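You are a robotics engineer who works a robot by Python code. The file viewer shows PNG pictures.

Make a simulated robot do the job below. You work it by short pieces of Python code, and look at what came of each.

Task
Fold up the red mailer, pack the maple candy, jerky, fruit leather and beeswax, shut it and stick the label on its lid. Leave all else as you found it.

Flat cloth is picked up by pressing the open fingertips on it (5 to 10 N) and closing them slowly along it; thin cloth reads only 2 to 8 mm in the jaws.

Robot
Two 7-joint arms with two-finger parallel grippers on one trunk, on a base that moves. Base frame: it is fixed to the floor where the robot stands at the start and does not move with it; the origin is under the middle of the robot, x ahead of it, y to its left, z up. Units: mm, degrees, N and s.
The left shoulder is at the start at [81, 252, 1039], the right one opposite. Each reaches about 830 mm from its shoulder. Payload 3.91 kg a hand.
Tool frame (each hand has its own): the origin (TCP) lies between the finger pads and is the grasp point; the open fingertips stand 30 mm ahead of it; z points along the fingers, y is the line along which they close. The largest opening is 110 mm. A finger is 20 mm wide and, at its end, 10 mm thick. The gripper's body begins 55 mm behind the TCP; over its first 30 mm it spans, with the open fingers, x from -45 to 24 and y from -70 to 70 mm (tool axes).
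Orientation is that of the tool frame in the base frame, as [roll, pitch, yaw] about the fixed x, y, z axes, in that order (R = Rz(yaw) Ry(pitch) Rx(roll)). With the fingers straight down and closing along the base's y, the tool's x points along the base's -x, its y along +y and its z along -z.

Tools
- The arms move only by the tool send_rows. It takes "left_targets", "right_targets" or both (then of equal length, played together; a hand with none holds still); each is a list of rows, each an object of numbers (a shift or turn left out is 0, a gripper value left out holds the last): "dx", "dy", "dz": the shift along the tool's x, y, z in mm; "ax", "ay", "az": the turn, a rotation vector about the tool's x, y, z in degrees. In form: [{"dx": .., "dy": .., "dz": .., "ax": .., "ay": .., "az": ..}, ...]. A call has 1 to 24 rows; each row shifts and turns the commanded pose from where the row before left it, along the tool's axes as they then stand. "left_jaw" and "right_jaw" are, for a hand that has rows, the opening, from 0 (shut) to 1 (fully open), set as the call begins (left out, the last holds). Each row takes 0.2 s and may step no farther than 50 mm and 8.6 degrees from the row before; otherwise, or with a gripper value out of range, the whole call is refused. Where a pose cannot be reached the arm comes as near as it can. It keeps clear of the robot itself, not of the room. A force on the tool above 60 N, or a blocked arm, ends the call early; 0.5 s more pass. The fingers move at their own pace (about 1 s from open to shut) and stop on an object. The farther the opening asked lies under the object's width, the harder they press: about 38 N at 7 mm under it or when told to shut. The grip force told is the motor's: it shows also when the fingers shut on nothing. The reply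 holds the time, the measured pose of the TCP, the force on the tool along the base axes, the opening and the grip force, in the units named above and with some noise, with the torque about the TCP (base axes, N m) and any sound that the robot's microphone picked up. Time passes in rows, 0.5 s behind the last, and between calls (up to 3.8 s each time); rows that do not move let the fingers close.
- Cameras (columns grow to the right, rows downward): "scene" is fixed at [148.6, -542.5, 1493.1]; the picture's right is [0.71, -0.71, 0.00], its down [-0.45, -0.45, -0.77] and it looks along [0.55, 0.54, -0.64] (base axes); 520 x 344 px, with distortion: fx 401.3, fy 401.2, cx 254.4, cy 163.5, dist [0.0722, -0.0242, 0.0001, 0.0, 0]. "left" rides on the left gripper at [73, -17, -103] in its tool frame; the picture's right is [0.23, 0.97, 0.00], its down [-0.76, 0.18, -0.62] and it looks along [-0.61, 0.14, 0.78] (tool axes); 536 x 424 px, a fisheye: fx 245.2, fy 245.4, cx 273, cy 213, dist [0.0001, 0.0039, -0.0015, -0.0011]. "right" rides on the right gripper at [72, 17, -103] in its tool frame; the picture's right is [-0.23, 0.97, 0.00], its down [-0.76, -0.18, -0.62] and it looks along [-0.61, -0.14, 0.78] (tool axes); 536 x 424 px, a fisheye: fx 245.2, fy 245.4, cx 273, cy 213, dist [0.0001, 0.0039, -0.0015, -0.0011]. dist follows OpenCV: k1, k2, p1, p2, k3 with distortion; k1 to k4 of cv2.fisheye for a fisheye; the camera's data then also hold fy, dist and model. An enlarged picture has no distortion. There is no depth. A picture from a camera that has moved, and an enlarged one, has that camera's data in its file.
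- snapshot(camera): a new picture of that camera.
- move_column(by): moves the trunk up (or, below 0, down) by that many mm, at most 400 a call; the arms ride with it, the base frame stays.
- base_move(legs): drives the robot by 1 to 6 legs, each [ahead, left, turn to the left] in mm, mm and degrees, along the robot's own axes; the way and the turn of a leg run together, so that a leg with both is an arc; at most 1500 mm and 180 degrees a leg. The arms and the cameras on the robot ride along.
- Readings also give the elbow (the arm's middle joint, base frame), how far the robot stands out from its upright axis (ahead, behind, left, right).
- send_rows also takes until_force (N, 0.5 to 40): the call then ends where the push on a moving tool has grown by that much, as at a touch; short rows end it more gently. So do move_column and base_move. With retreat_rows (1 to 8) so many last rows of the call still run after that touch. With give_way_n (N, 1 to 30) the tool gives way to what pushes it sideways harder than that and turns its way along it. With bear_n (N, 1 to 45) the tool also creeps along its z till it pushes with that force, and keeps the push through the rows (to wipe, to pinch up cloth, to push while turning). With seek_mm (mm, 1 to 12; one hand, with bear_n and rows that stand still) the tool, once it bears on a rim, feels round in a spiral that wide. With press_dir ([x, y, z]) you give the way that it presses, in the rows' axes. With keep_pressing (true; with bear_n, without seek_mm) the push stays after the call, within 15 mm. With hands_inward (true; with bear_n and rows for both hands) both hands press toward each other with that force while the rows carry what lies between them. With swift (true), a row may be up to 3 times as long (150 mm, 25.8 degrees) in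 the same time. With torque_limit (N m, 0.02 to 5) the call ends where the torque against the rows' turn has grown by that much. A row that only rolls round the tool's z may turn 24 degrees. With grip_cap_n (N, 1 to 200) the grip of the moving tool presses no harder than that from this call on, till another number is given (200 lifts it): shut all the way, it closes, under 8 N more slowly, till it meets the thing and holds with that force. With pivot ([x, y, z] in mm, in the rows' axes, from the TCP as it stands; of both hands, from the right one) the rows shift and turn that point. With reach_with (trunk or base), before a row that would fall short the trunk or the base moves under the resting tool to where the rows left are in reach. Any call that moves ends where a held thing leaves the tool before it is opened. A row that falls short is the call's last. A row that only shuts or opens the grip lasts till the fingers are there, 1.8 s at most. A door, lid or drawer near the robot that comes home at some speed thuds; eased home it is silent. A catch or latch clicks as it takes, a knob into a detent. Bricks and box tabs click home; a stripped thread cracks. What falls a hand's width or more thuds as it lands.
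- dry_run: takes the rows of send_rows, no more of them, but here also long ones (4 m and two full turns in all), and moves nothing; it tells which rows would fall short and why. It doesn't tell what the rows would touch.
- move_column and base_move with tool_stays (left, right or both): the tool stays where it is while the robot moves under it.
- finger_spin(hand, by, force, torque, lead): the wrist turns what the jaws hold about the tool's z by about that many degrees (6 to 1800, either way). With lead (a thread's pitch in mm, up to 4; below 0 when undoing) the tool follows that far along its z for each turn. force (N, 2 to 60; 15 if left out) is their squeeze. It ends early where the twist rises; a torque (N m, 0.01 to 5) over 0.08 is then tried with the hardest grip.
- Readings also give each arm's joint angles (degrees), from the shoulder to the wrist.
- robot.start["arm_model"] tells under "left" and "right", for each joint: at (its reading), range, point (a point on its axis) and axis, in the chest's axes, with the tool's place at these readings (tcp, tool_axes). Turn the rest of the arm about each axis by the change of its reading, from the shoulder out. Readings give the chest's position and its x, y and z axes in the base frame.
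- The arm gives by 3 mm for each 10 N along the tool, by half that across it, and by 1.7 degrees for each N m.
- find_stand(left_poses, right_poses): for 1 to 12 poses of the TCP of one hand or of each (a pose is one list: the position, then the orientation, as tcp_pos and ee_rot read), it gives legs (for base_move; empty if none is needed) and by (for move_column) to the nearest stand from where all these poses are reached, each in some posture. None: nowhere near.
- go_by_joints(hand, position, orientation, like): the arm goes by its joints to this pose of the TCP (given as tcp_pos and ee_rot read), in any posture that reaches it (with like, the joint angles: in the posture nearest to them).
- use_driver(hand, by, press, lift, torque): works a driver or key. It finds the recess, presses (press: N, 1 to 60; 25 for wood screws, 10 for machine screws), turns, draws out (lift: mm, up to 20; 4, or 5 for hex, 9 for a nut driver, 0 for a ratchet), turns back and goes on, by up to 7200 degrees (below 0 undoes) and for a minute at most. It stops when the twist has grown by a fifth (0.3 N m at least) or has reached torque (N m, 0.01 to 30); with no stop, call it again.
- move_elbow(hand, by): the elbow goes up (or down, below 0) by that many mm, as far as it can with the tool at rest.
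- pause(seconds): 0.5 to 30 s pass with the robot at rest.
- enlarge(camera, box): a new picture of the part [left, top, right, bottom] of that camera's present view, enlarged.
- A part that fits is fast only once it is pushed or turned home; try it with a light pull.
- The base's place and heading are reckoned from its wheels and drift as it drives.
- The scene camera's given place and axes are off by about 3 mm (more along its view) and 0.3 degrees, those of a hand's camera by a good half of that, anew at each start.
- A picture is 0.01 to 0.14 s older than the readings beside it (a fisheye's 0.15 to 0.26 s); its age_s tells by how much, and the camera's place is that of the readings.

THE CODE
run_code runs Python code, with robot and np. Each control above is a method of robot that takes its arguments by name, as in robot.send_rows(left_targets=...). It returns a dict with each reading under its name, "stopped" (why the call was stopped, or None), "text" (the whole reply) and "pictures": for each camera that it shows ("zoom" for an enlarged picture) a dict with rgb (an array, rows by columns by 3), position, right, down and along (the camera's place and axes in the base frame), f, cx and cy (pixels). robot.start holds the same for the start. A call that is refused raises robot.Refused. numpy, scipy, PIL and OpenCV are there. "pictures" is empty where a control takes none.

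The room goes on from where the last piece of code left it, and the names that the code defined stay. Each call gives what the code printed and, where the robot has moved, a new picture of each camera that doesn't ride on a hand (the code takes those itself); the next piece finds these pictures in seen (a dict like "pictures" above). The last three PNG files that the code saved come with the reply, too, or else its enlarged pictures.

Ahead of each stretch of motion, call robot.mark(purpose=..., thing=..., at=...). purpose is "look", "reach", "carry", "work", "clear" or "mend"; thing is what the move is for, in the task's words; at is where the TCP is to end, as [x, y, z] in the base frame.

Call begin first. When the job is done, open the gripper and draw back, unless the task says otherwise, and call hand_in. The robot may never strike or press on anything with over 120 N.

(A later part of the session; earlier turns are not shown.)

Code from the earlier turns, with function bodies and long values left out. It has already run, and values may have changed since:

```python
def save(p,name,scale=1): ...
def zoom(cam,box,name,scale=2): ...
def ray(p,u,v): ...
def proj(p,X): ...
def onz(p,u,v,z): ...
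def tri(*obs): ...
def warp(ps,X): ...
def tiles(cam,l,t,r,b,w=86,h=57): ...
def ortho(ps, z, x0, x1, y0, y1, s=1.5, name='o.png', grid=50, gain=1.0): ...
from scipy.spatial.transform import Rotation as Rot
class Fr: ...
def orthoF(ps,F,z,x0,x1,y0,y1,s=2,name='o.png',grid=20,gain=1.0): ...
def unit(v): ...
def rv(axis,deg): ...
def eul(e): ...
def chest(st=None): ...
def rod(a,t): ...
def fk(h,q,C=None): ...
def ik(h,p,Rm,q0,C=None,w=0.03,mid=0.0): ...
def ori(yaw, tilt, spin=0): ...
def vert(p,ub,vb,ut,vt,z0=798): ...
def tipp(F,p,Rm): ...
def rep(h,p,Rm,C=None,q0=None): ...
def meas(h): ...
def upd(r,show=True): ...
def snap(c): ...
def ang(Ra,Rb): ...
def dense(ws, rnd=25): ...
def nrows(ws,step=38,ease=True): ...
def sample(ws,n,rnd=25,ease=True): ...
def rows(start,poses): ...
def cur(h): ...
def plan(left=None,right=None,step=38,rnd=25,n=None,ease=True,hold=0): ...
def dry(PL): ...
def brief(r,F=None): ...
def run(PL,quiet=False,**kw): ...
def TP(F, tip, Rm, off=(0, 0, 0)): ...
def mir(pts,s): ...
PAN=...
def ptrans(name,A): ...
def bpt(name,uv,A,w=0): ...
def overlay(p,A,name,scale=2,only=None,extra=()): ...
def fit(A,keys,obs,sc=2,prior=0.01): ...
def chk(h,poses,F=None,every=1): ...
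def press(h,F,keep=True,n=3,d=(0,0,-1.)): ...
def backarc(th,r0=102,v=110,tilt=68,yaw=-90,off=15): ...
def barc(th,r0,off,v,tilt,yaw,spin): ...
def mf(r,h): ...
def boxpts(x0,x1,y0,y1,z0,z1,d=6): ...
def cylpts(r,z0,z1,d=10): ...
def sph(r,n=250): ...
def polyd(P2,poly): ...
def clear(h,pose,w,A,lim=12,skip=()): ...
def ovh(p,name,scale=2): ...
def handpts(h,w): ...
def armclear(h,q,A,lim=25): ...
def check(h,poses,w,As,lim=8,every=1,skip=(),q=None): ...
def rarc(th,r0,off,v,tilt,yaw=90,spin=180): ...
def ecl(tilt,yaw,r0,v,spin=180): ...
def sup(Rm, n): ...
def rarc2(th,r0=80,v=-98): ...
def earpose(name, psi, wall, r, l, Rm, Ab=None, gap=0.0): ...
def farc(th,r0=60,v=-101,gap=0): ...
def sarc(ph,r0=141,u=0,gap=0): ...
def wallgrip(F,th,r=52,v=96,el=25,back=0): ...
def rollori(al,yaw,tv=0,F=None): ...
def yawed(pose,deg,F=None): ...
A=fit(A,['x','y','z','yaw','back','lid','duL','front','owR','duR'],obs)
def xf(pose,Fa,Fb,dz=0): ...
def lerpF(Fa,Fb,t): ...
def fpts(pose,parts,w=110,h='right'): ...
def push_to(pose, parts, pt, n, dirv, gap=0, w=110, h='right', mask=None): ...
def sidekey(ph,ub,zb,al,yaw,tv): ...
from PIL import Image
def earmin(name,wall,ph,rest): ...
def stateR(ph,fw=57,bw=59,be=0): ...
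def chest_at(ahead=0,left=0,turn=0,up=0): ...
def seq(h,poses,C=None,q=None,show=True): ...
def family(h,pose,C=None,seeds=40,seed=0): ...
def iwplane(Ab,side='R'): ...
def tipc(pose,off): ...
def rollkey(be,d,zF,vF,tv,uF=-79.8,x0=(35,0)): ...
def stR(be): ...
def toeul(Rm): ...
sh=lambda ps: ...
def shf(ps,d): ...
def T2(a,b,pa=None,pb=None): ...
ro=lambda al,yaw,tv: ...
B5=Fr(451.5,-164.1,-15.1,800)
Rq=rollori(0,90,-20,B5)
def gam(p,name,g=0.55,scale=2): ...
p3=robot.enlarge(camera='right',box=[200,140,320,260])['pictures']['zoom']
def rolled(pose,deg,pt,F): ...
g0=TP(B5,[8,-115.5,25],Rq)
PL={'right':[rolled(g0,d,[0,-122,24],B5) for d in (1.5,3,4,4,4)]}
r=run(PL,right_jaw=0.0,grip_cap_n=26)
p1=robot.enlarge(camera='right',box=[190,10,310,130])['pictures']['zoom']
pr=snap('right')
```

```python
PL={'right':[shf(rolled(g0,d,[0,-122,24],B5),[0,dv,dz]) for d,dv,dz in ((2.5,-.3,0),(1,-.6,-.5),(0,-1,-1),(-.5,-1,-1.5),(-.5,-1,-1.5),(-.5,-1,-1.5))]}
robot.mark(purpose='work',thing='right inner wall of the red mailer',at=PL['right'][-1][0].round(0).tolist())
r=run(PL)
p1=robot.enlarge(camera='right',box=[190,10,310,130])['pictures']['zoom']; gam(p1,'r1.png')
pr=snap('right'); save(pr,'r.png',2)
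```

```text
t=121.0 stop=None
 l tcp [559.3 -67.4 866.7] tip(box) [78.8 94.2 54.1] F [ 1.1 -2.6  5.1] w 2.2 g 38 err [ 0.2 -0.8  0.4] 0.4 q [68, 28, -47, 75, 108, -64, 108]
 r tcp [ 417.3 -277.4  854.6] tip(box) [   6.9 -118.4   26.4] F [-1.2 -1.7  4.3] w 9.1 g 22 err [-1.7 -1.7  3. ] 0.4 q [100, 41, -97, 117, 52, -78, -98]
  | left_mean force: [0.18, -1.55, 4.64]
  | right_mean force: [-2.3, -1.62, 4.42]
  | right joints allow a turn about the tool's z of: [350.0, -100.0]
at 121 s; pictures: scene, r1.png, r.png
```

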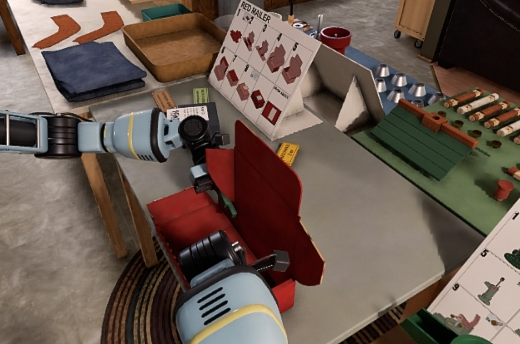

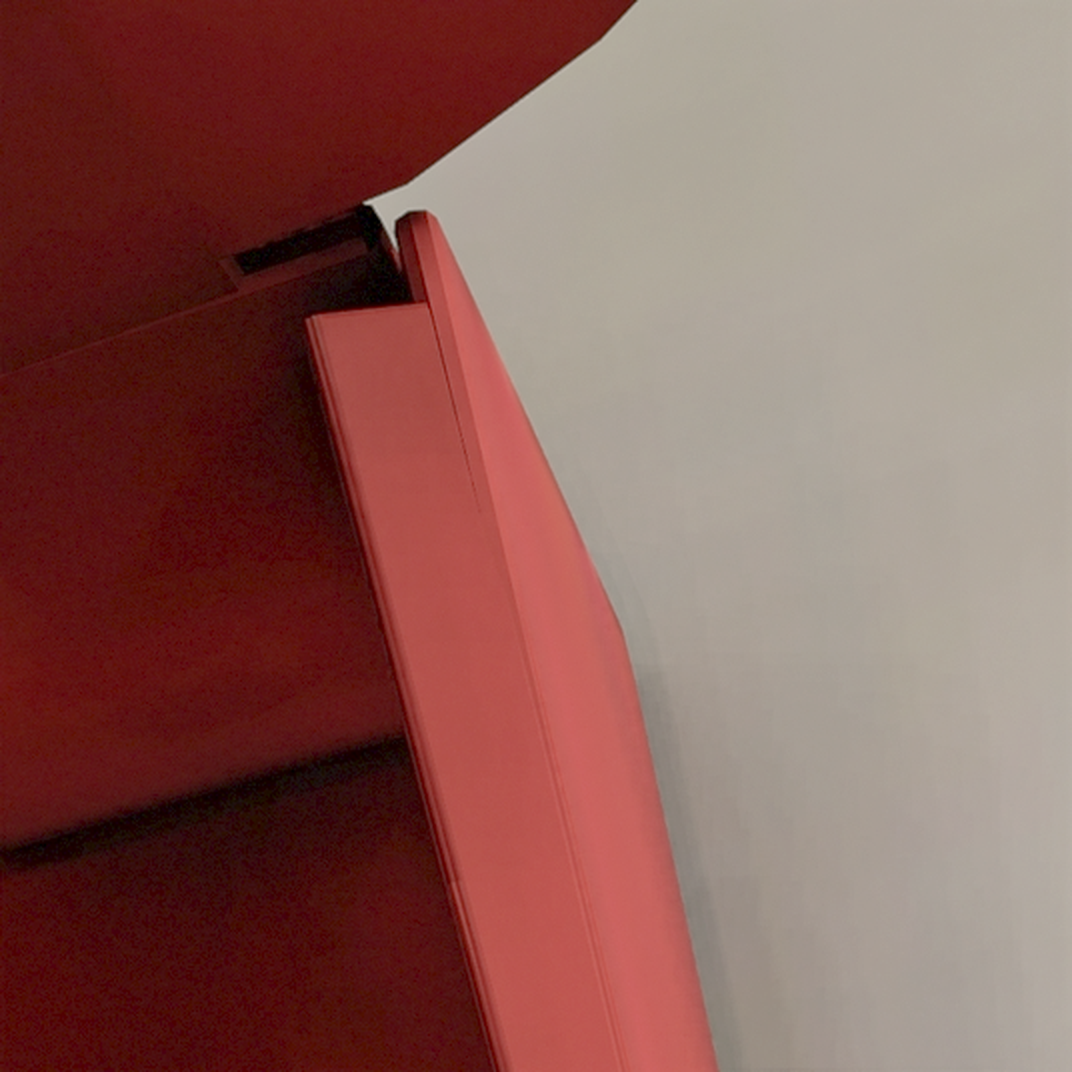

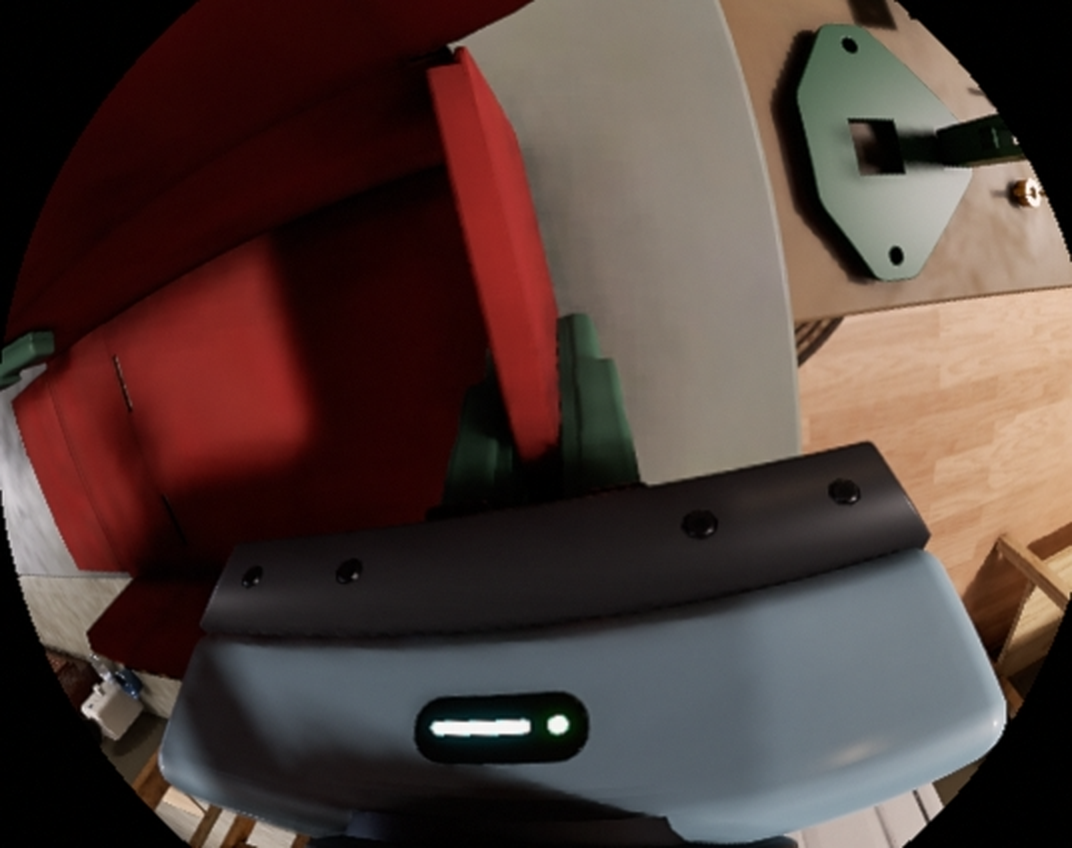

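```python
g1=cur('right')
PL={'right':[g1]+[shf(g1,[0,0,-d]) for d in (2,4,6,8,10,12,14)]}
robot.mark(purpose='work',thing='right inner wall of the red mailer',at=PL['right'][-1][0].round(0).tolist())
r=run(PL,right_jaw=0.0,grip_cap_n=12,until_force=30)
p1=robot.enlarge(camera='right',box=[190,10,310,130])['pictures']['zoom']; gam(p1,'r1.png')
pr=snap('right'); save(pr,'r.png',2)
```

```text
t=122.9 stop=None
 l tcp [558.8 -67.4 867.8] tip(box) [78.3 94.1 55.2] F [ 1.2 -1.4  4.2] w 2.2 g 38 err [-0.3 -0.8  1.5] 0.3 q [68, 28, -47, 75, 108, -64, 108]
 r tcp [ 417.6 -276.5  844.1] tip(box) [   7.  -117.5   16. ] F [ 0.2 -3.4 16. ] w 9.5 g 14 err [-1.4 -0.8  6.5] 0.4 q [99, 41, -97, 116, 52, -77, -98]
  | right joints allow a turn about the tool's z of: [350.0, -100.0]
  | heard: click, click
at 123 s; pictures: scene, r1.png, r.png
```

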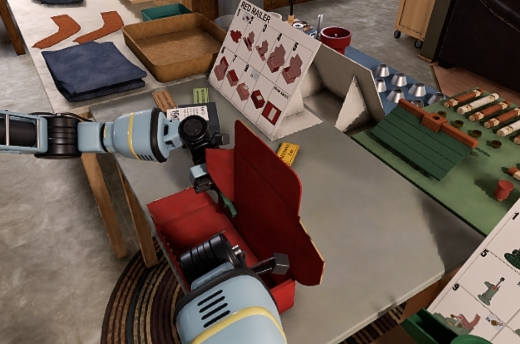

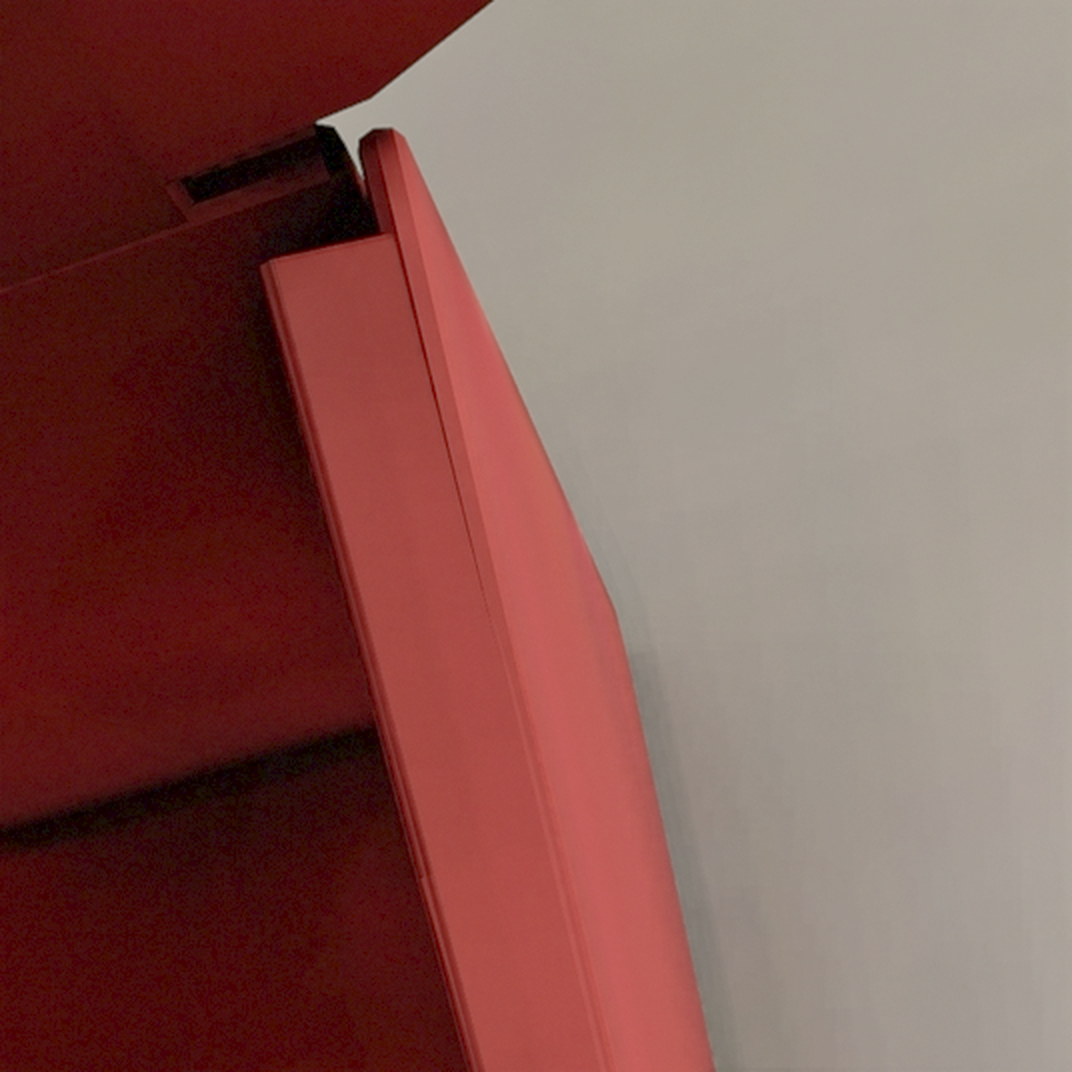

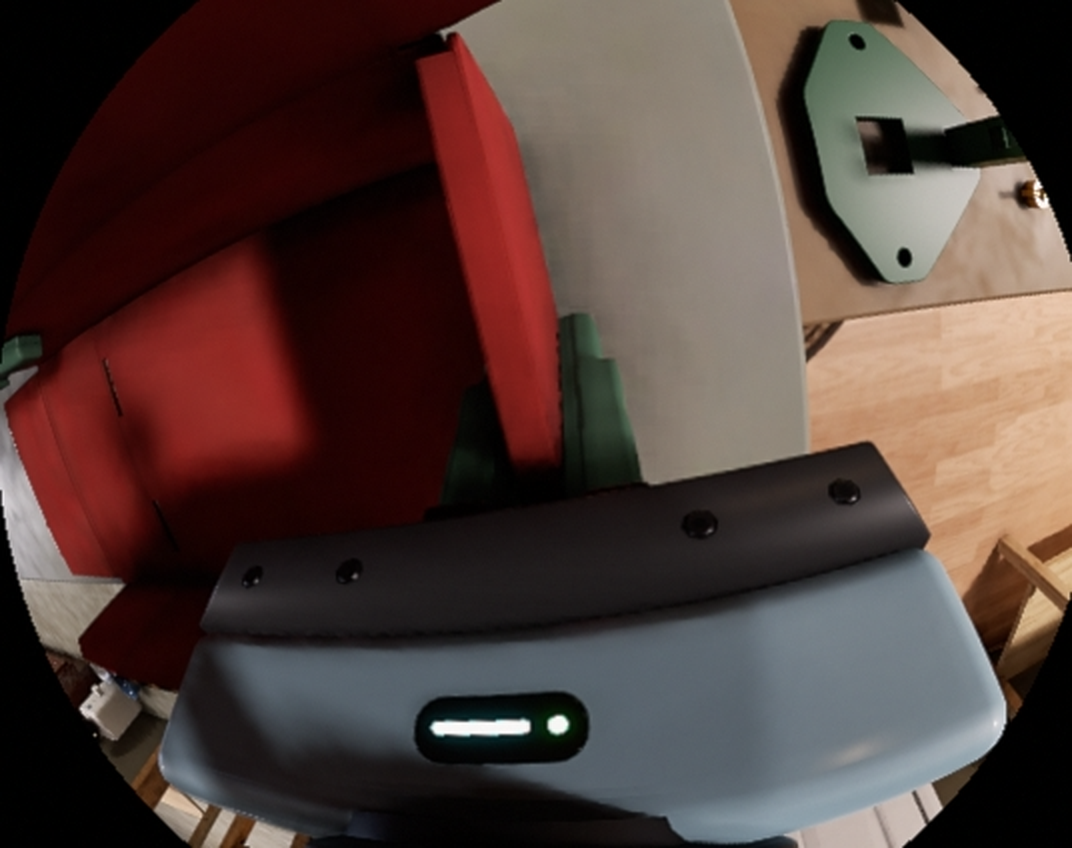

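```python
gR=(meas('right')[0]+[0,0,-0.5],cur('right')[1])   # right grip on the tray, at rest
def tray(gam_,s=0,du=0,dy=0,F=None):
    F=F or B5; c=F.w([0,120.5,0.]); Rr=rv([0,0,1],dy)@rv(F.R[:,0],-gam_) if gam_ or dy else np.eye(3); t=F.R@np.array([du,-s,0.])
    return lambda ps:(c+t+Rr@(ps[0]-c),Rr@ps[1])
for s,du,dy in [(0,0,0),(100,0,0),(180,0,0),(100,40,20),(160,60,30)]:
    print(s,du,dy); seq('right',[tray(g,s*g/65,du*g/65,dy*g/65)(gR) for g in (0,15,30,45,55,65)])
```

```text
0 0 0
   r [99, 41, -96, 116, 52, -78, -98] e0 d389 elb [-159. -405.  282.]
   r [112, 30, -102, 115, 61, -93, -95] e0 d395 elb [-117. -349.  338.]
   r [125, 14, -109, 108, 75, -101, -93] e0 d427 elb [ -94. -265.  408.]
   r [133, -3, -116, 95, 87, -107, -98] e0 d478 elb [-103. -168.  454.]
   r [136, -14, -120, 84, 92, -112, -104] e0 d517 elb [-120. -104.  460.]
   r [138, -23, -123, 75, 94, -115, -112] e8 d546 elb [-141.  -57.  460.]
100 0 0
   r [99, 41, -96, 116, 52, -78, -98] e0 d389 elb [-159. -405.  282.]
   r [111, 34, -102, 117, 60, -93, -97] e0 d387 elb [-127. -370.  337.]
   r [125, 22, -110, 113, 72, -101, -95] e0 d403 elb [-105. -311.  406.]
   r [135, 8, -118, 106, 83, -106, -97] e0 d434 elb [-103. -233.  462.]
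   r [140, -2, -123, 100, 89, -109, -100] e0 d459 elb [-112. -176.  484.]
   r [141, -11, -127, 92, 93, -113, -105] e0 d487 elb [-123. -125.  485.]
180 0 0
   r [99, 41, -96, 116, 52, -78, -98] e0 d389 elb [-159. -405.  282.]
   r [111, 37, -101, 118, 59, -92, -99] e0 d380 elb [-137. -387.  336.]
   r [124, 29, -110, 117, 69, -101, -98] e0 d387 elb [-118. -347.  401.]
   r [135, 18, -119, 113, 78, -106, -99] e0 d404 elb [-111. -287.  461.]
   r [141, 9, -125, 109, 84, -107, -100] e0 d419 elb [-115. -238.  492.]
   r [144, 1, -130, 105, 88, -110, -103] e0 d436 elb [-120. -191.  504.]
100 40 20
   r [99, 41, -96, 116, 52, -78, -98] e0 d389 elb [-159. -405.  282.]
   r [111, 34, -100, 112, 59, -90, -105] e0 d406 elb [-127. -370.  334.]
   r [122, 24, -107, 107, 65, -97, -111] e0 d429 elb [-105. -318.  392.]
   r [131, 12, -115, 102, 68, -102, -115] e0 d452 elb [ -99. -254.  441.]
   r [136, 4, -120, 98, 70, -104, -118] e0 d464 elb [-103. -207.  464.]
   r [138, -4, -124, 96, 70, -107, -120] e0 d474 elb [-110. -163.  474.]
160 60 30
   r [99, 41, -96, 116, 52, -78, -98] e0 d389 elb [-159. -405.  282.]
   r [110, 36, -100, 111, 58, -87, -111] e0 d412 elb [-133. -381.  333.]
   r [121, 29, -106, 106, 60, -94, -120] e0 d433 elb [-115. -344.  384.]
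   r [129, 21, -113, 103, 59, -98, -126] e0 d444 elb [-106. -302.  426.]
   r [133, 15, -118, 104, 56, -100, -128] e0 d443 elb [-105. -273.  449.]
   r [136, 10, -123, 105, 53, -102, -128] e0 d436 elb [-105. -246.  465.]
at 123 s; pictures: none, as the robot has not moved
```

```python
A.update(front=83,back=84,owR=90,spR=90,iwR=90,feR=90,beR=90,lid=1,duL=29,duR=5,roll=0,pitch=0)
def trayA(g,s=0,du=0,dy=0,F=None,**kw):
    F=F or B5; T=tray(g,s,du,dy,F); p,Rm=T((F.w([0,0,2.5]),F.R)); e=Rot.from_matrix(Rm).as_euler('xyz',degrees=True)
    Ab=dict(A); Ab.update(x=p[0],y=p[1],z=p[2],roll=e[0],pitch=-e[1],yaw=e[2],owL=g); Ab.update(kw); return Ab
def eori(el,yaw=0,roll=0,F=None): return (F or B5).R@ori(-90+yaw,90-el,180+roll)
print(ang(eori(25),cur('left')[1]), B5.R.T@cur('left')[1])
def earpsi(name,pose,w,Ab,lo=0,h='left'):
    D=handpts(h,w); W=np.vstack([D[k] for k in('tip+','tip-','fin+','fin-')])@pose[1].T+pose[0]
    Rb=Rot.from_euler('xyz',[Ab.get('roll',0),-Ab.get('pitch',0),Ab['yaw']],degrees=True).as_matrix(); Xb=(W-np.array([Ab['x'],Ab['y'],Ab['z']]))@Rb
    for psi in np.arange(145,lo-1,-1.):
        Rp,tp=ptrans(name,dict(Ab,**{name:psi})); Xl=(Xb-tp)@Rp; m=(Xl[:,2]>-2.7)&(Xl[:,2]<1)
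        if m.any():
            d=polyd(Xl[m,:2],PAN[name][2])
            if (d<=0.01).any(): return psi,round(float(np.abs(Xl[m][d<=0.01][:,1]).mean()-115.5))
    return lo,None
Re=eori(25)
P1=[TP(B5,p,Re) for p in ([72,130,50],[54,170,45],[22,166,45],[2,148,45],[-6,122,45],[-11,104,45],[-8,91,45])]
for ps in P1:
    psi,l=earpsi('beL',ps,70,A); print(psi,l,end=' '); check('left',[ps],70,dict(A,beL=psi),lim=12,skip=('beL',))
print('tilt')
for el,uc,vc,zc in ((25,-4,117,45),(15,-4,117,40),(25,-10,117,45)):
  H=TP(B5,[uc,vc,zc],eori(el))
  for g in (0,12,24,35):
    Ab=trayA(g); pb=earpsi('beL',H,70,Ab); pf=earpsi('feL',H,70,Ab); print(el,uc,g,pb,pf,clear('left',H,70,dict(Ab,beL=pb[0],feL=pf[0]),14,('beL','feL')))
```

```text
1.1661864608261885 [[ 0.02024195 -0.99979287  0.00211536]
 [-0.42242945 -0.01047019 -0.90633533]
 [ 0.90616975  0.01745241 -0.42255389]]
82.0 57 l 0 [ 72. 130.  50.] q [65, 31, -44, 77, 109, -67, 105]  
0 None l 0 [ 54. 170.  45.] q [62, 37, -41, 80, 111, -69, 102]  
31.0 53 l 0 [ 22. 166.  45.] q [57, 40, -41, 89, 111, -65, 105]  
60.0 53 l 0 [  2. 148.  45.] q [55, 41, -42, 94, 109, -61, 108]  
90.0 48 l 0 [ -6. 122.  45.] q [56, 40, -44, 97, 107, -58, 111]  
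111.0 51 l 0 [-11. 104.  45.] q [56, 38, -46, 98, 104, -57, 114]  
125.0 53 l 0 [-8. 91. 45.] q [57, 37, -47, 97, 103, -56, 115]  
tilt
25 -4 0 (np.float64(97.0), 41) (np.float64(99.0), 34) []
25 -4 12 (np.float64(112.0), 43) (np.float64(116.0), 36) ['body-duL 10']
25 -4 24 (np.float64(124.0), 47) (np.float64(129.0), 41) ['body-duL 3']
25 -4 35 (np.float64(132.0), 51) (np.float64(138.0), 46) ['body-duL 3']
15 -4 0 (np.float64(95.0), 41) (np.float64(96.0), 33) ['cube-iwL 8', 'cube-TABLE 10']
15 -4 12 (np.float64(109.0), 42) (np.float64(113.0), 35) ['cube-iwL 8', 'cube-TABLE 10']
15 -4 24 (np.float64(120.0), 45) (np.float64(126.0), 39) ['body-duL 10', 'cube-iwL 7', 'cube-TABLE 10']
15 -4 35 (np.float64(129.0), 49) (np.float64(135.0), 43) ['body-duL 4', 'cube-iwL 7', 'cube-TABLE 10']
25 -10 0 (np.float64(96.0), 49) (np.float64(101.0), 28) []
25 -10 12 (np.float64(109.0), 49) (np.float64(121.0), 31) []
25 -10 24 (np.float64(120.0), 52) (np.float64(135.0), 36) ['body-duL 9']
25 -10 35 (np.float64(128.0), 56) (np.float64(144.0), 42) ['body-duL 9']
at 123 s; pictures: none, as the robot has not moved
```

```python
gRc=(cur('right')[0]+[0,0,4.0],cur('right')[1])
robot.mark(purpose='work',thing='back left ear of the red mailer',at=P1[-1][0].round(0).tolist())
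r=run({'right':[gRc]*2},right_jaw=0.0,grip_cap_n=200)
PL=plan(left=P1,step=26,rnd=10,hold=1); PL['left']=[cur('left')]+PL['left']
if 'short' not in dry(PL)['text']:
    r=run(PL,left_jaw=70/110)
    pr=snap('right'); save(pr,'r.png',2)
    pl=snap('left'); save(pl,'l.png',2)
    p2=zoom('scene',[80,90,460,344],'s1.png')
```

```text
t=123.4 stop=None
 l tcp [558.8 -67.4 867.8] tip(box) [78.3 94.1 55.2] F [ 1.4 -1.   4.4] w 2.2 g 38 err [-0.3 -0.8  1.5] 0.3 q [68, 28, -47, 75, 108, -64, 108]
 r tcp [ 417.6 -276.5  843.8] tip(box) [   7.  -117.5   15.7] F [-0.4 -1.3  7.5] w 8.9 g 38 err [-1.4 -0.8  2.2] 0.5 q [99, 41, -97, 116, 52, -77, -98]
  | right joints allow a turn about the tool's z of: [350.0, -100.0]
dry 11 rows: every row is in reach
t=127.3 stop=None
 l tcp [474.3 -47.2 857. ] tip(box) [-8.4 91.6 44.3] F [-1.   0.9  0. ] w 69.8 g 0 err [-0.3  0.7 -0.7] 0.2 q [57, 37, -47, 97, 103, -56, 115]
 r tcp [ 418.  -276.2  843.8] tip(box) [   7.3 -117.2   15.7] F [-1.3 -1.2  9.5] w 8.9 g 38 err [-1.  -0.5  2.2] 0.4 q [99, 40, -97, 116, 52, -77, -98]
  | left joints allow a turn about the tool's z of: [280.0, -60.0]
at 127 s; pictures: scene, r.png, l.png, s1.png
```

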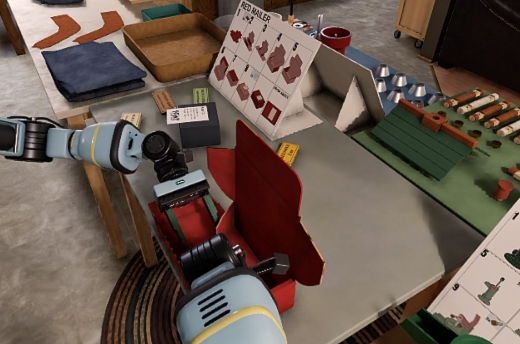

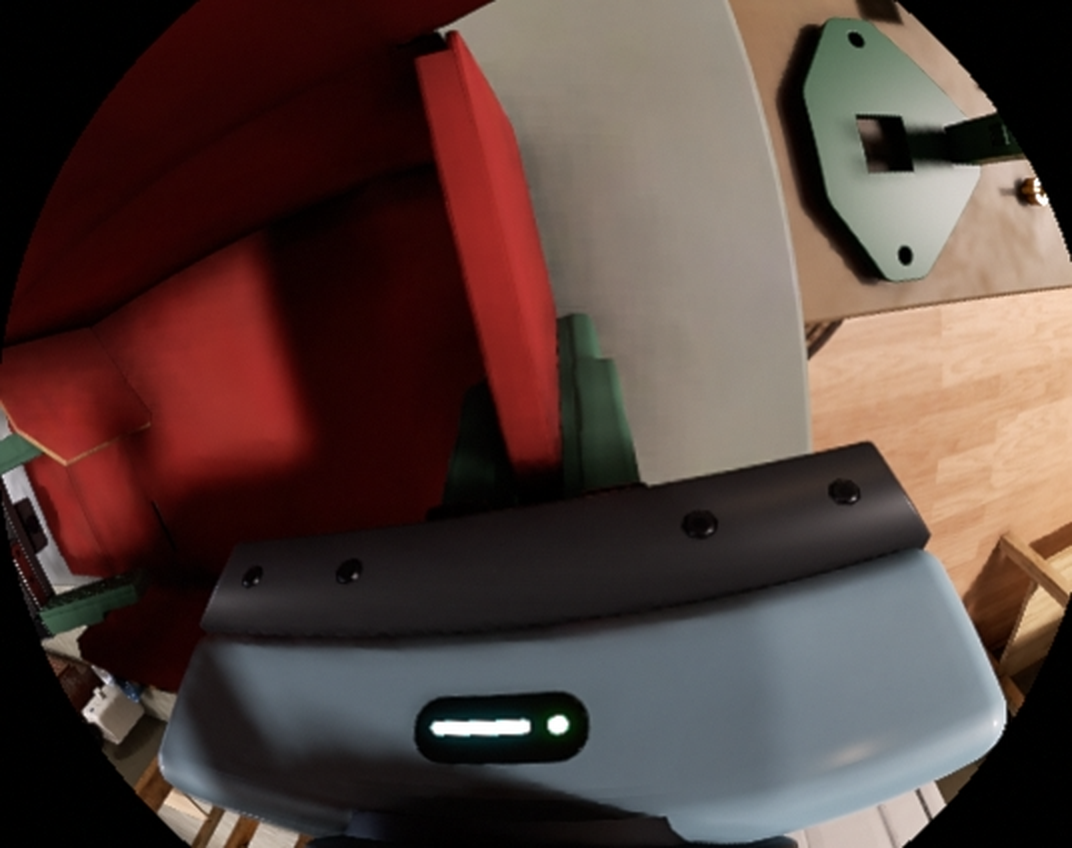

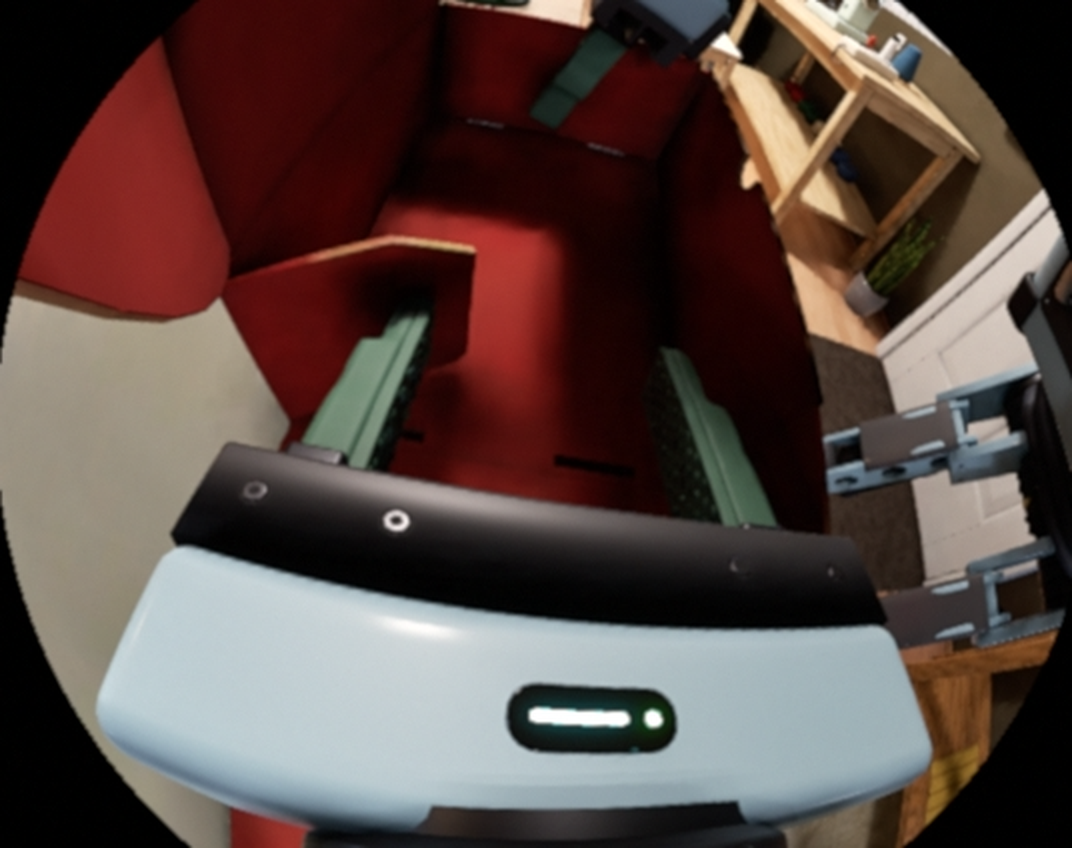

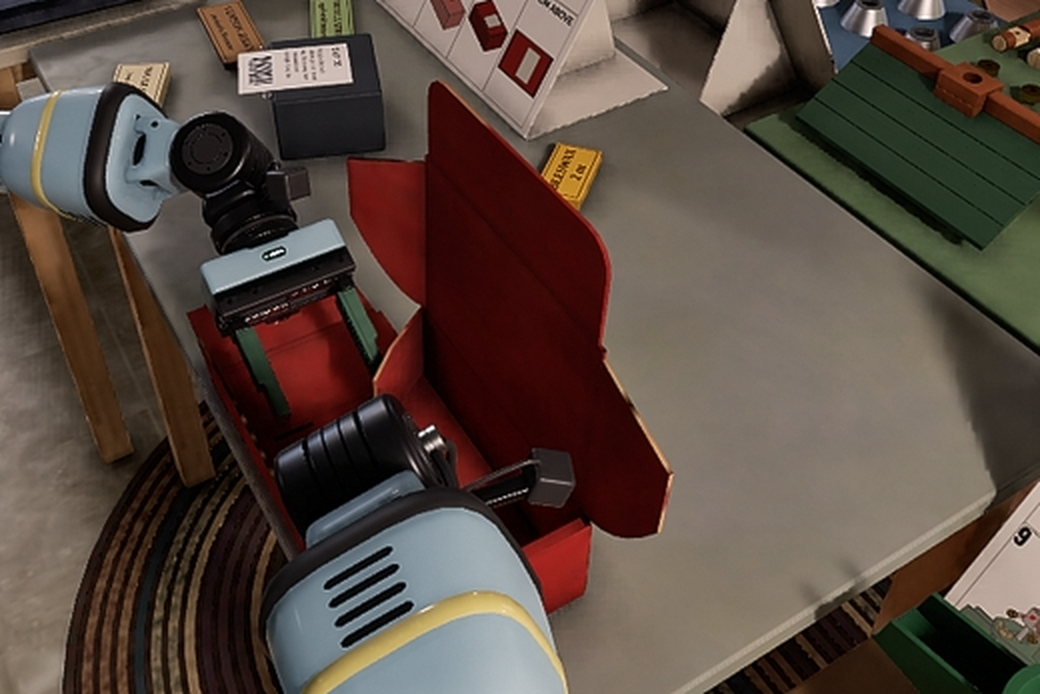

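```python
P2=[TP(B5,p,Re) for p in ([-8,125,45],[-14,170,45],[-24,203,45],[-60,203,45],[-60,172,45])]
PL=plan(left=P2,step=34,rnd=12)
check('left',PL['left'],70,dict(A,beL=60,back=87,front=84),lim=10,skip=('beL',))
robot.mark(purpose='reach',thing='front left ear of the red mailer',at=P2[-1][0].round(0).tolist())
r=run(PL)
pr=snap('right'); save(pr,'r.png',2)
pl=snap('left'); save(pl,'l.png',2)
p2=zoom('scene',[140,160,300,290],'s1.png')
```

```text
l 0 [ -8. 109.  45.] q [56, 39, -45, 97, 105, -58, 113]  
l 1 [-10. 139.  45.] q [54, 41, -42, 97, 108, -60, 110]  
l 2 [-14. 169.  45.] q [51, 44, -39, 97, 110, -62, 107]  
l 3 [-23. 197.  45.] q [48, 47, -35, 98, 113, -65, 104]  
l 4 [-49. 203.  45.] q [43, 50, -33, 103, 113, -63, 105]  
l 5 [-60. 184.  45.] q [42, 49, -33, 106, 110, -61, 107]  tip+-feL 10
l 6 [-60. 172.  45.] q [42, 48, -34, 107, 108, -60, 109]  tip+-feL 9; fin+-feL 9
t=129.2 stop=None
 l tcp [446.3  43.6 857.5] tip(box) [-59.1 172.   44.8] F [0.4 0.5 1. ] w 69.8 g 0 err [ 0.8 -0.2 -0.2] 0.2 q [46, 50, -39, 106, 111, -57, 108]
 r tcp [ 419.1 -275.9  844.2] tip(box) [   8.3 -116.6   16.1] F [ 1.2 -0.8  8.1] w 8.8 g 38 err [ 0.1 -0.2  2.6] 0.4 q [99, 40, -97, 116, 51, -77, -98]
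  | left joints allow a turn about the tool's z of: [280.0, -70.0]
at 129 s; pictures: scene, r.png, l.png, s1.png
```

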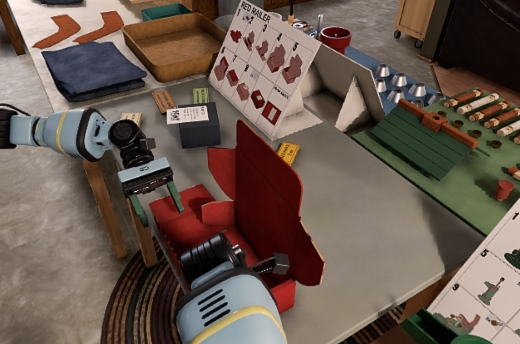

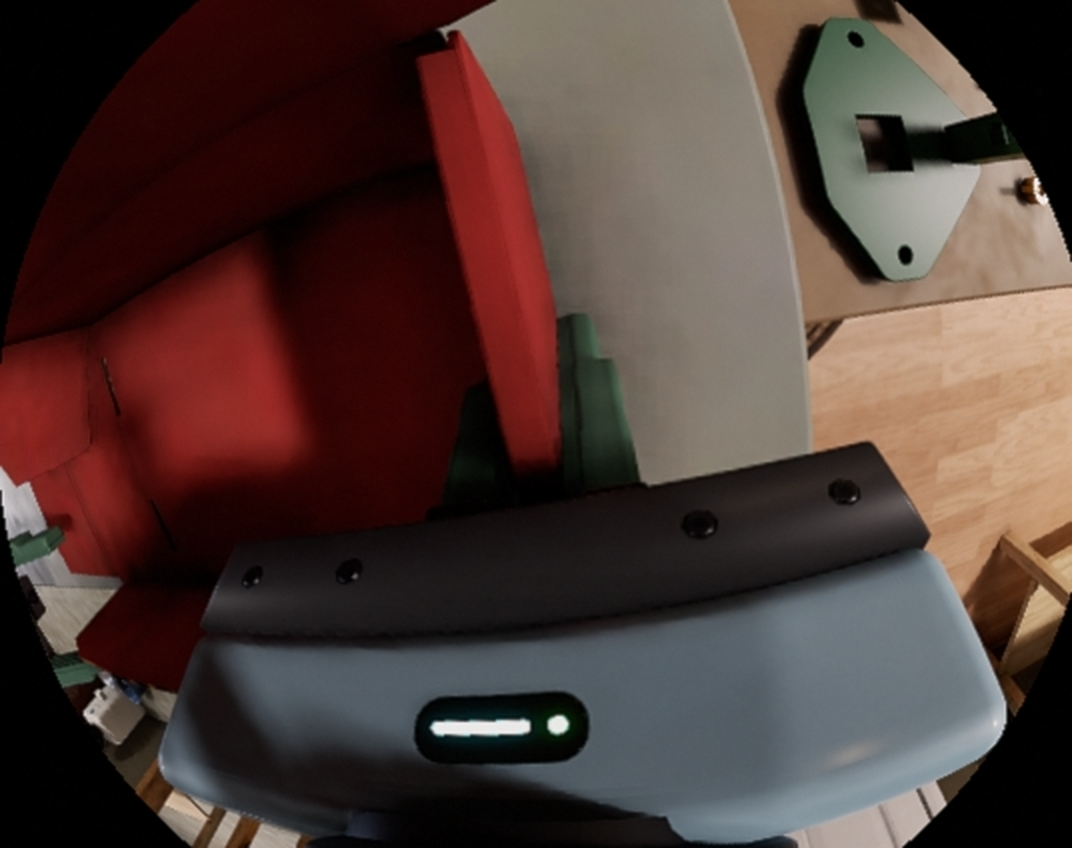

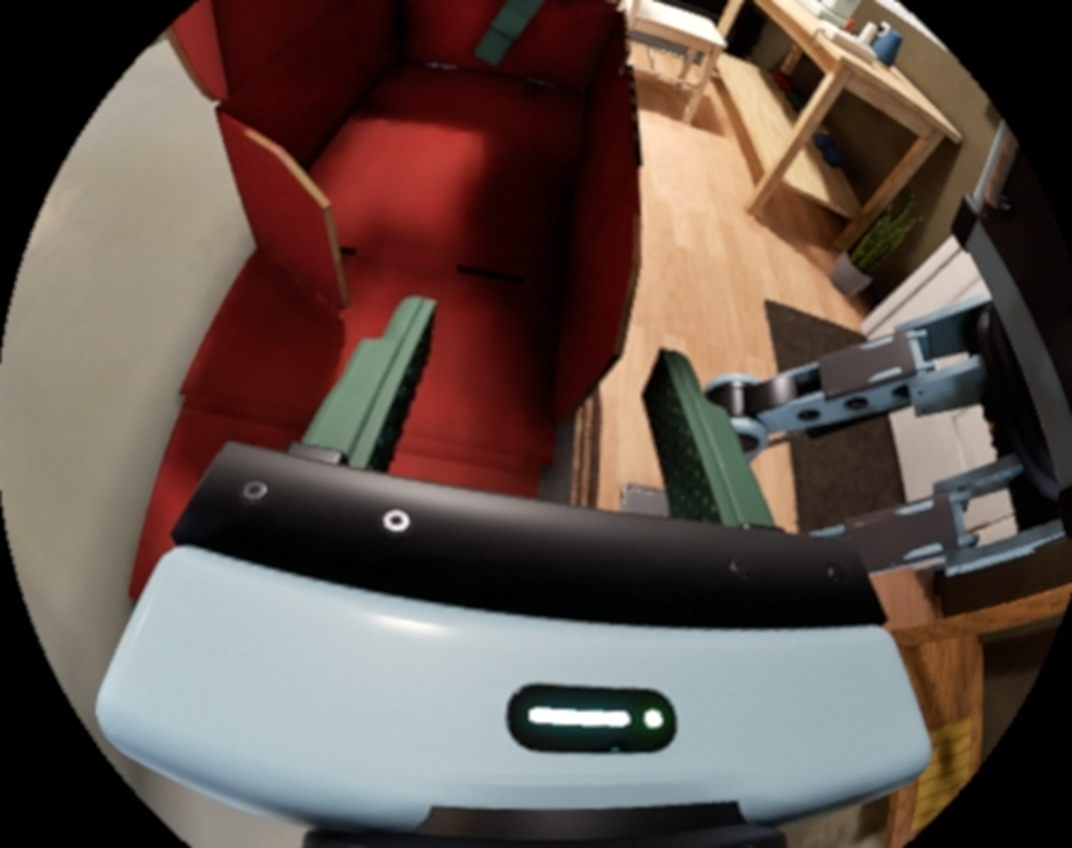

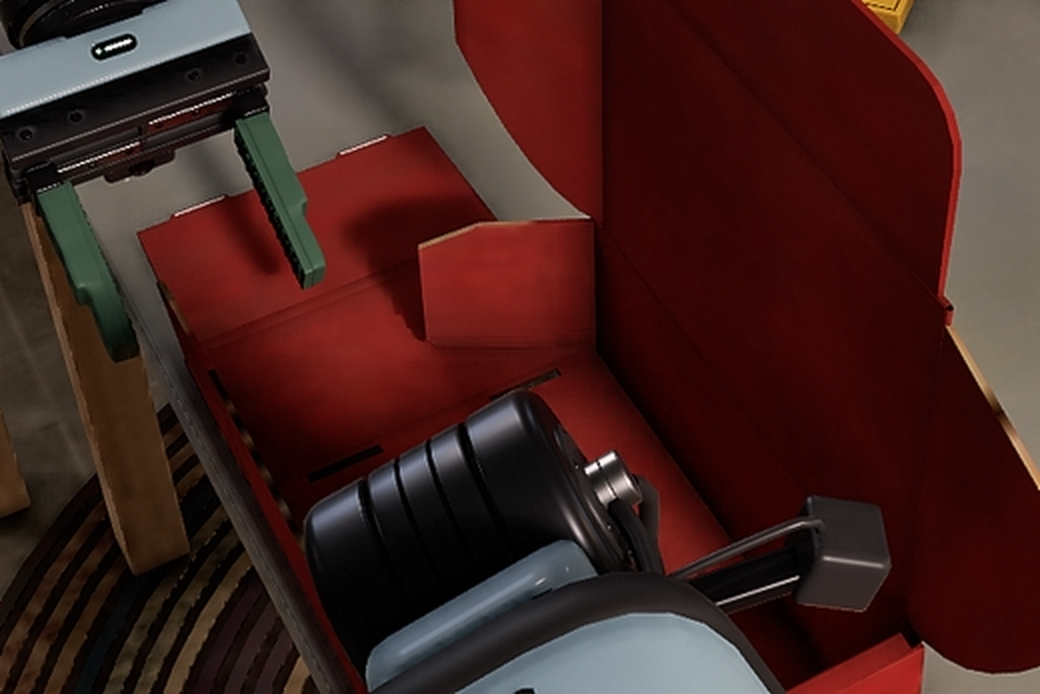

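```python
Ab=dict(A,beL=60,back=87,front=85)
obs=[(p2,'beL',(137,187),(419,246)),(p2,'beL',(149,163),(477,226)),(p2,'beL',(152,115.5),(593,221)),(p2,'base',(77,117),(597,347)),(p2,'base',(-24,111.5),(382,449)),(p2,'base',(-56,111.5),(309,477)),(p2,'base',(56,111.5),(561,372)),
(p2,'iwL',(70.5,280),(425,127)),(p2,'iwL',(-70.5,280),(138,233)),(p2,'feL',(-137,187),(162,284)),(p2,'lid',(304,-107.5),(945,312)),(p2,'owR',(77,-197.5),(921,648))]
Af=fit(Ab,['x','y','yaw','beL','back','front'],obs); print(B5.l(np.array([Af['x'],Af['y'],800])))
obs2=[(pl,'beL',(137,187),(329,206)),(pl,'beL',(149,163),(290,160)),(pl,'beL',(152,115.5),(222,110)),(pl,'base',(77,117),(256,248)),(pl,'base',(-24,111.5),(459,268)),(pl,'base',(-56,111.5),(525,280)),(pl,'owL',(77,197.5),(181,391)),(pl,'feL',(-137,187),(616,358)),(pl,'feL',(-79,184),(556,425)),(pl,'beL',(81,187),(345,308))]
Ag=fit(Ab,['x','y','yaw','beL','back','front'],obs2); print(B5.l(np.array([Ag['x'],Ag['y'],800])))
for X in (Af,Ag): print(B5.l(bpt('beL',(120,187),X,-2.7)).round(1),B5.l(bpt('feL',(-120,170),X,-2.7)).round(1))
```

```text
{'x': 451.8, 'y': -164.8, 'yaw': -15.0, 'beL': 61.1, 'back': 88.5, 'front': 85.5} res [0.8 0.7 1.3 0.9 0.6 0.9 1.2 0.7 0.5 1.7 1.  1. ]
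[ 0.44509796 -0.56115043  0.        ]
{'x': 454.9, 'y': -168.1, 'yaw': -15.5, 'beL': 60.9, 'back': 91.0, 'front': 86.6} res [1.3 2.8 0.1 1.4 1.1 0.7 1.3 1.5 1.9 2.4]
[ 4.28443039 -2.99655983  0.        ]
[ 17.  151.9  47. ] [-82.9 169.3  45.2]
[ 20.4 149.6  44.5] [-76.8 167.5  45.3]
at 129 s; pictures: none, as the robot has not moved
```

```python
A.update(back=88,front=85.5,beL=61)
P3=[TP(B5,p,Re) for p in ([-48,171,45],[-23,168,45],[-6,164,45],[-4,148,45],[-5,114,45])]
PL=plan(left=P3,step=22,rnd=6,hold=1)
for ps in PL['left']: print(tipc(ps,(0,0,0)).round(0),earpsi('beL',ps,70,A,61),earpsi('feL',ps,70,A))
robot.mark(purpose='work',thing='front left ear of the red mailer',at=P3[-1][0].round(0).tolist())
r=run(PL)
pl=snap('left'); save(pl,'l.png',2)
p2=zoom('scene',[140,160,300,290],'s1.png')
```

```text
[-48. 171.  45.] (61, None) (np.float64(1.0), 62)
[-27. 168.  45.] (61, None) (np.float64(24.0), 52)
[ -8. 163.  45.] (61, None) (np.float64(44.0), 58)
[ -4. 144.  45.] (np.float64(66.0), 54) (np.float64(63.0), 48)
[ -5. 122.  45.] (np.float64(89.0), 44) (np.float64(89.0), 36)
[ -5. 114.  45.] (np.float64(102.0), 39) (np.float64(105.0), 31)
[ -5. 114.  45.] (np.float64(102.0), 39) (np.float64(105.0), 31)
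t=130.8 stop=None
 l tcp [484.6 -24.1 856.9] tip(box) [ -4.6 116.6  44.1] F [ 1.5  2.7 -0.9] w 69.8 g 0 err [ 1.1  2.4 -0.8] 0.2 q [56, 39, -45, 96, 106, -58, 112]
 r tcp [ 419.  -276.4  844.2] tip(box) [   8.3 -117.2   16.1] F [-0.5 -2.9  7.8] w 8.8 g 38 err [-0.  -0.7  2.6] 0.4 q [99, 40, -97, 116, 51, -77, -98]
  | left joints allow a turn about the tool's z of: [280.0, -60.0]
at 131 s; pictures: scene, l.png, s1.png
```

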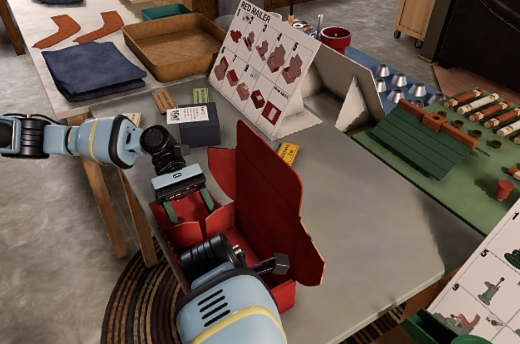

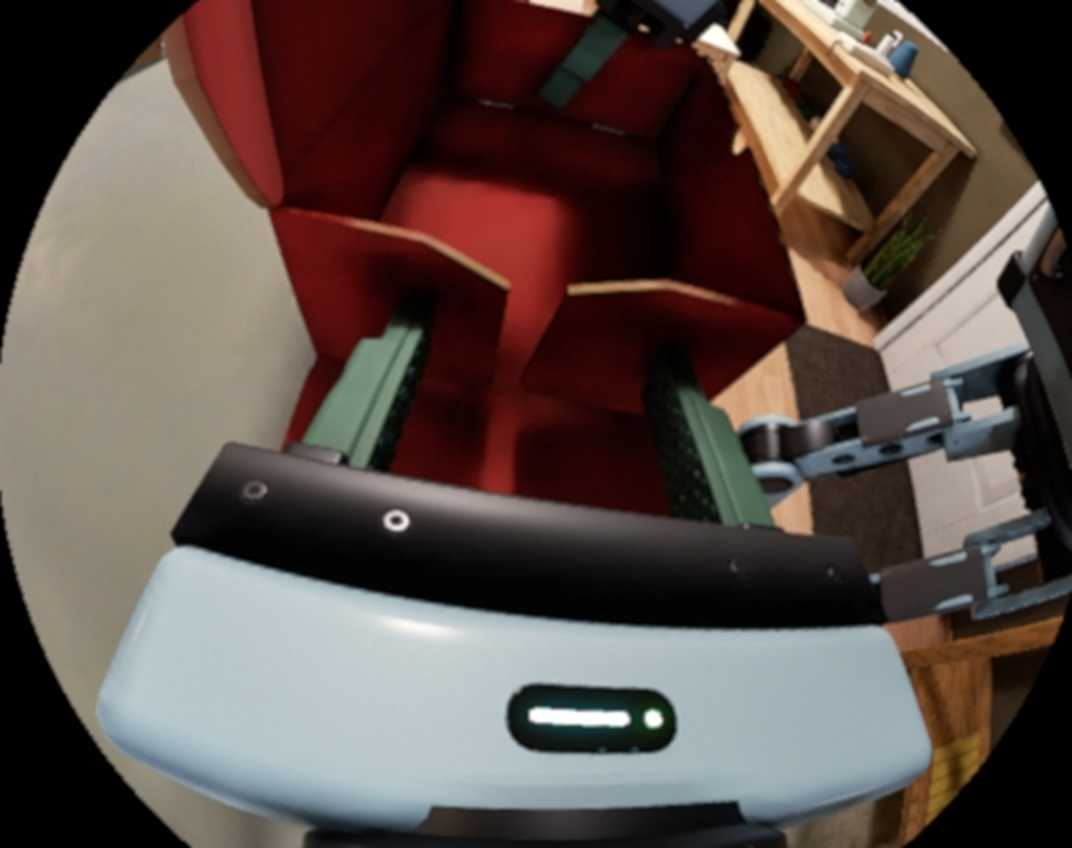

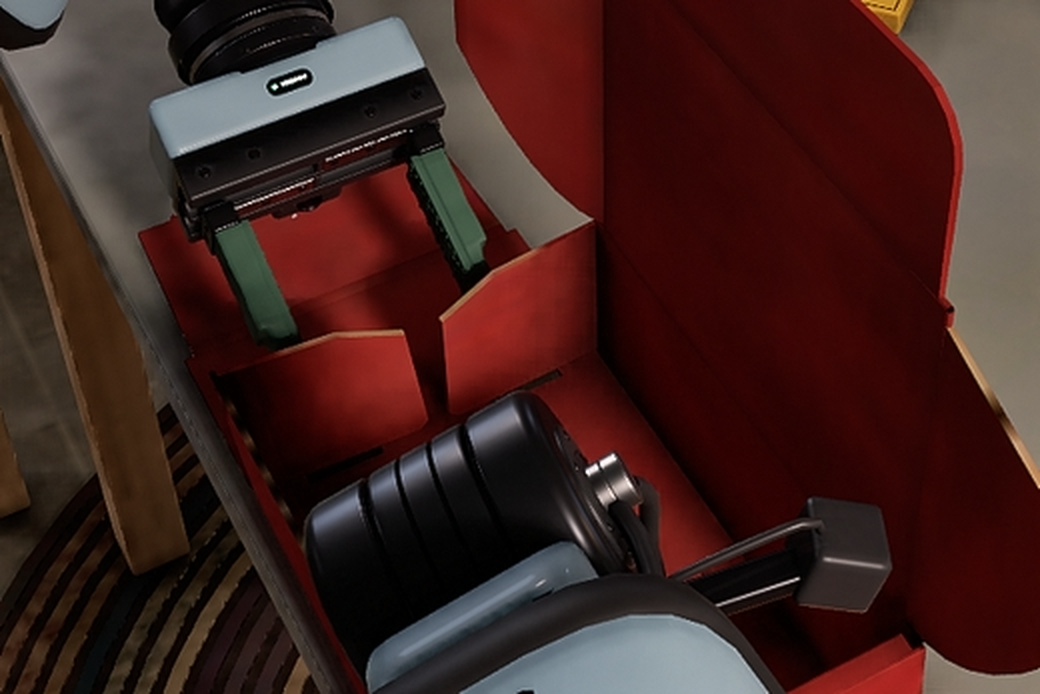

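```python
p4=zoom('scene',[190,110,290,210],'s2.png')
overlay(p4,dict(A,beL=97,feL=97),'s3.png',only=['duL','lid','back'])
```

```text
at 131 s; pictures: s2.png, s3.png
```

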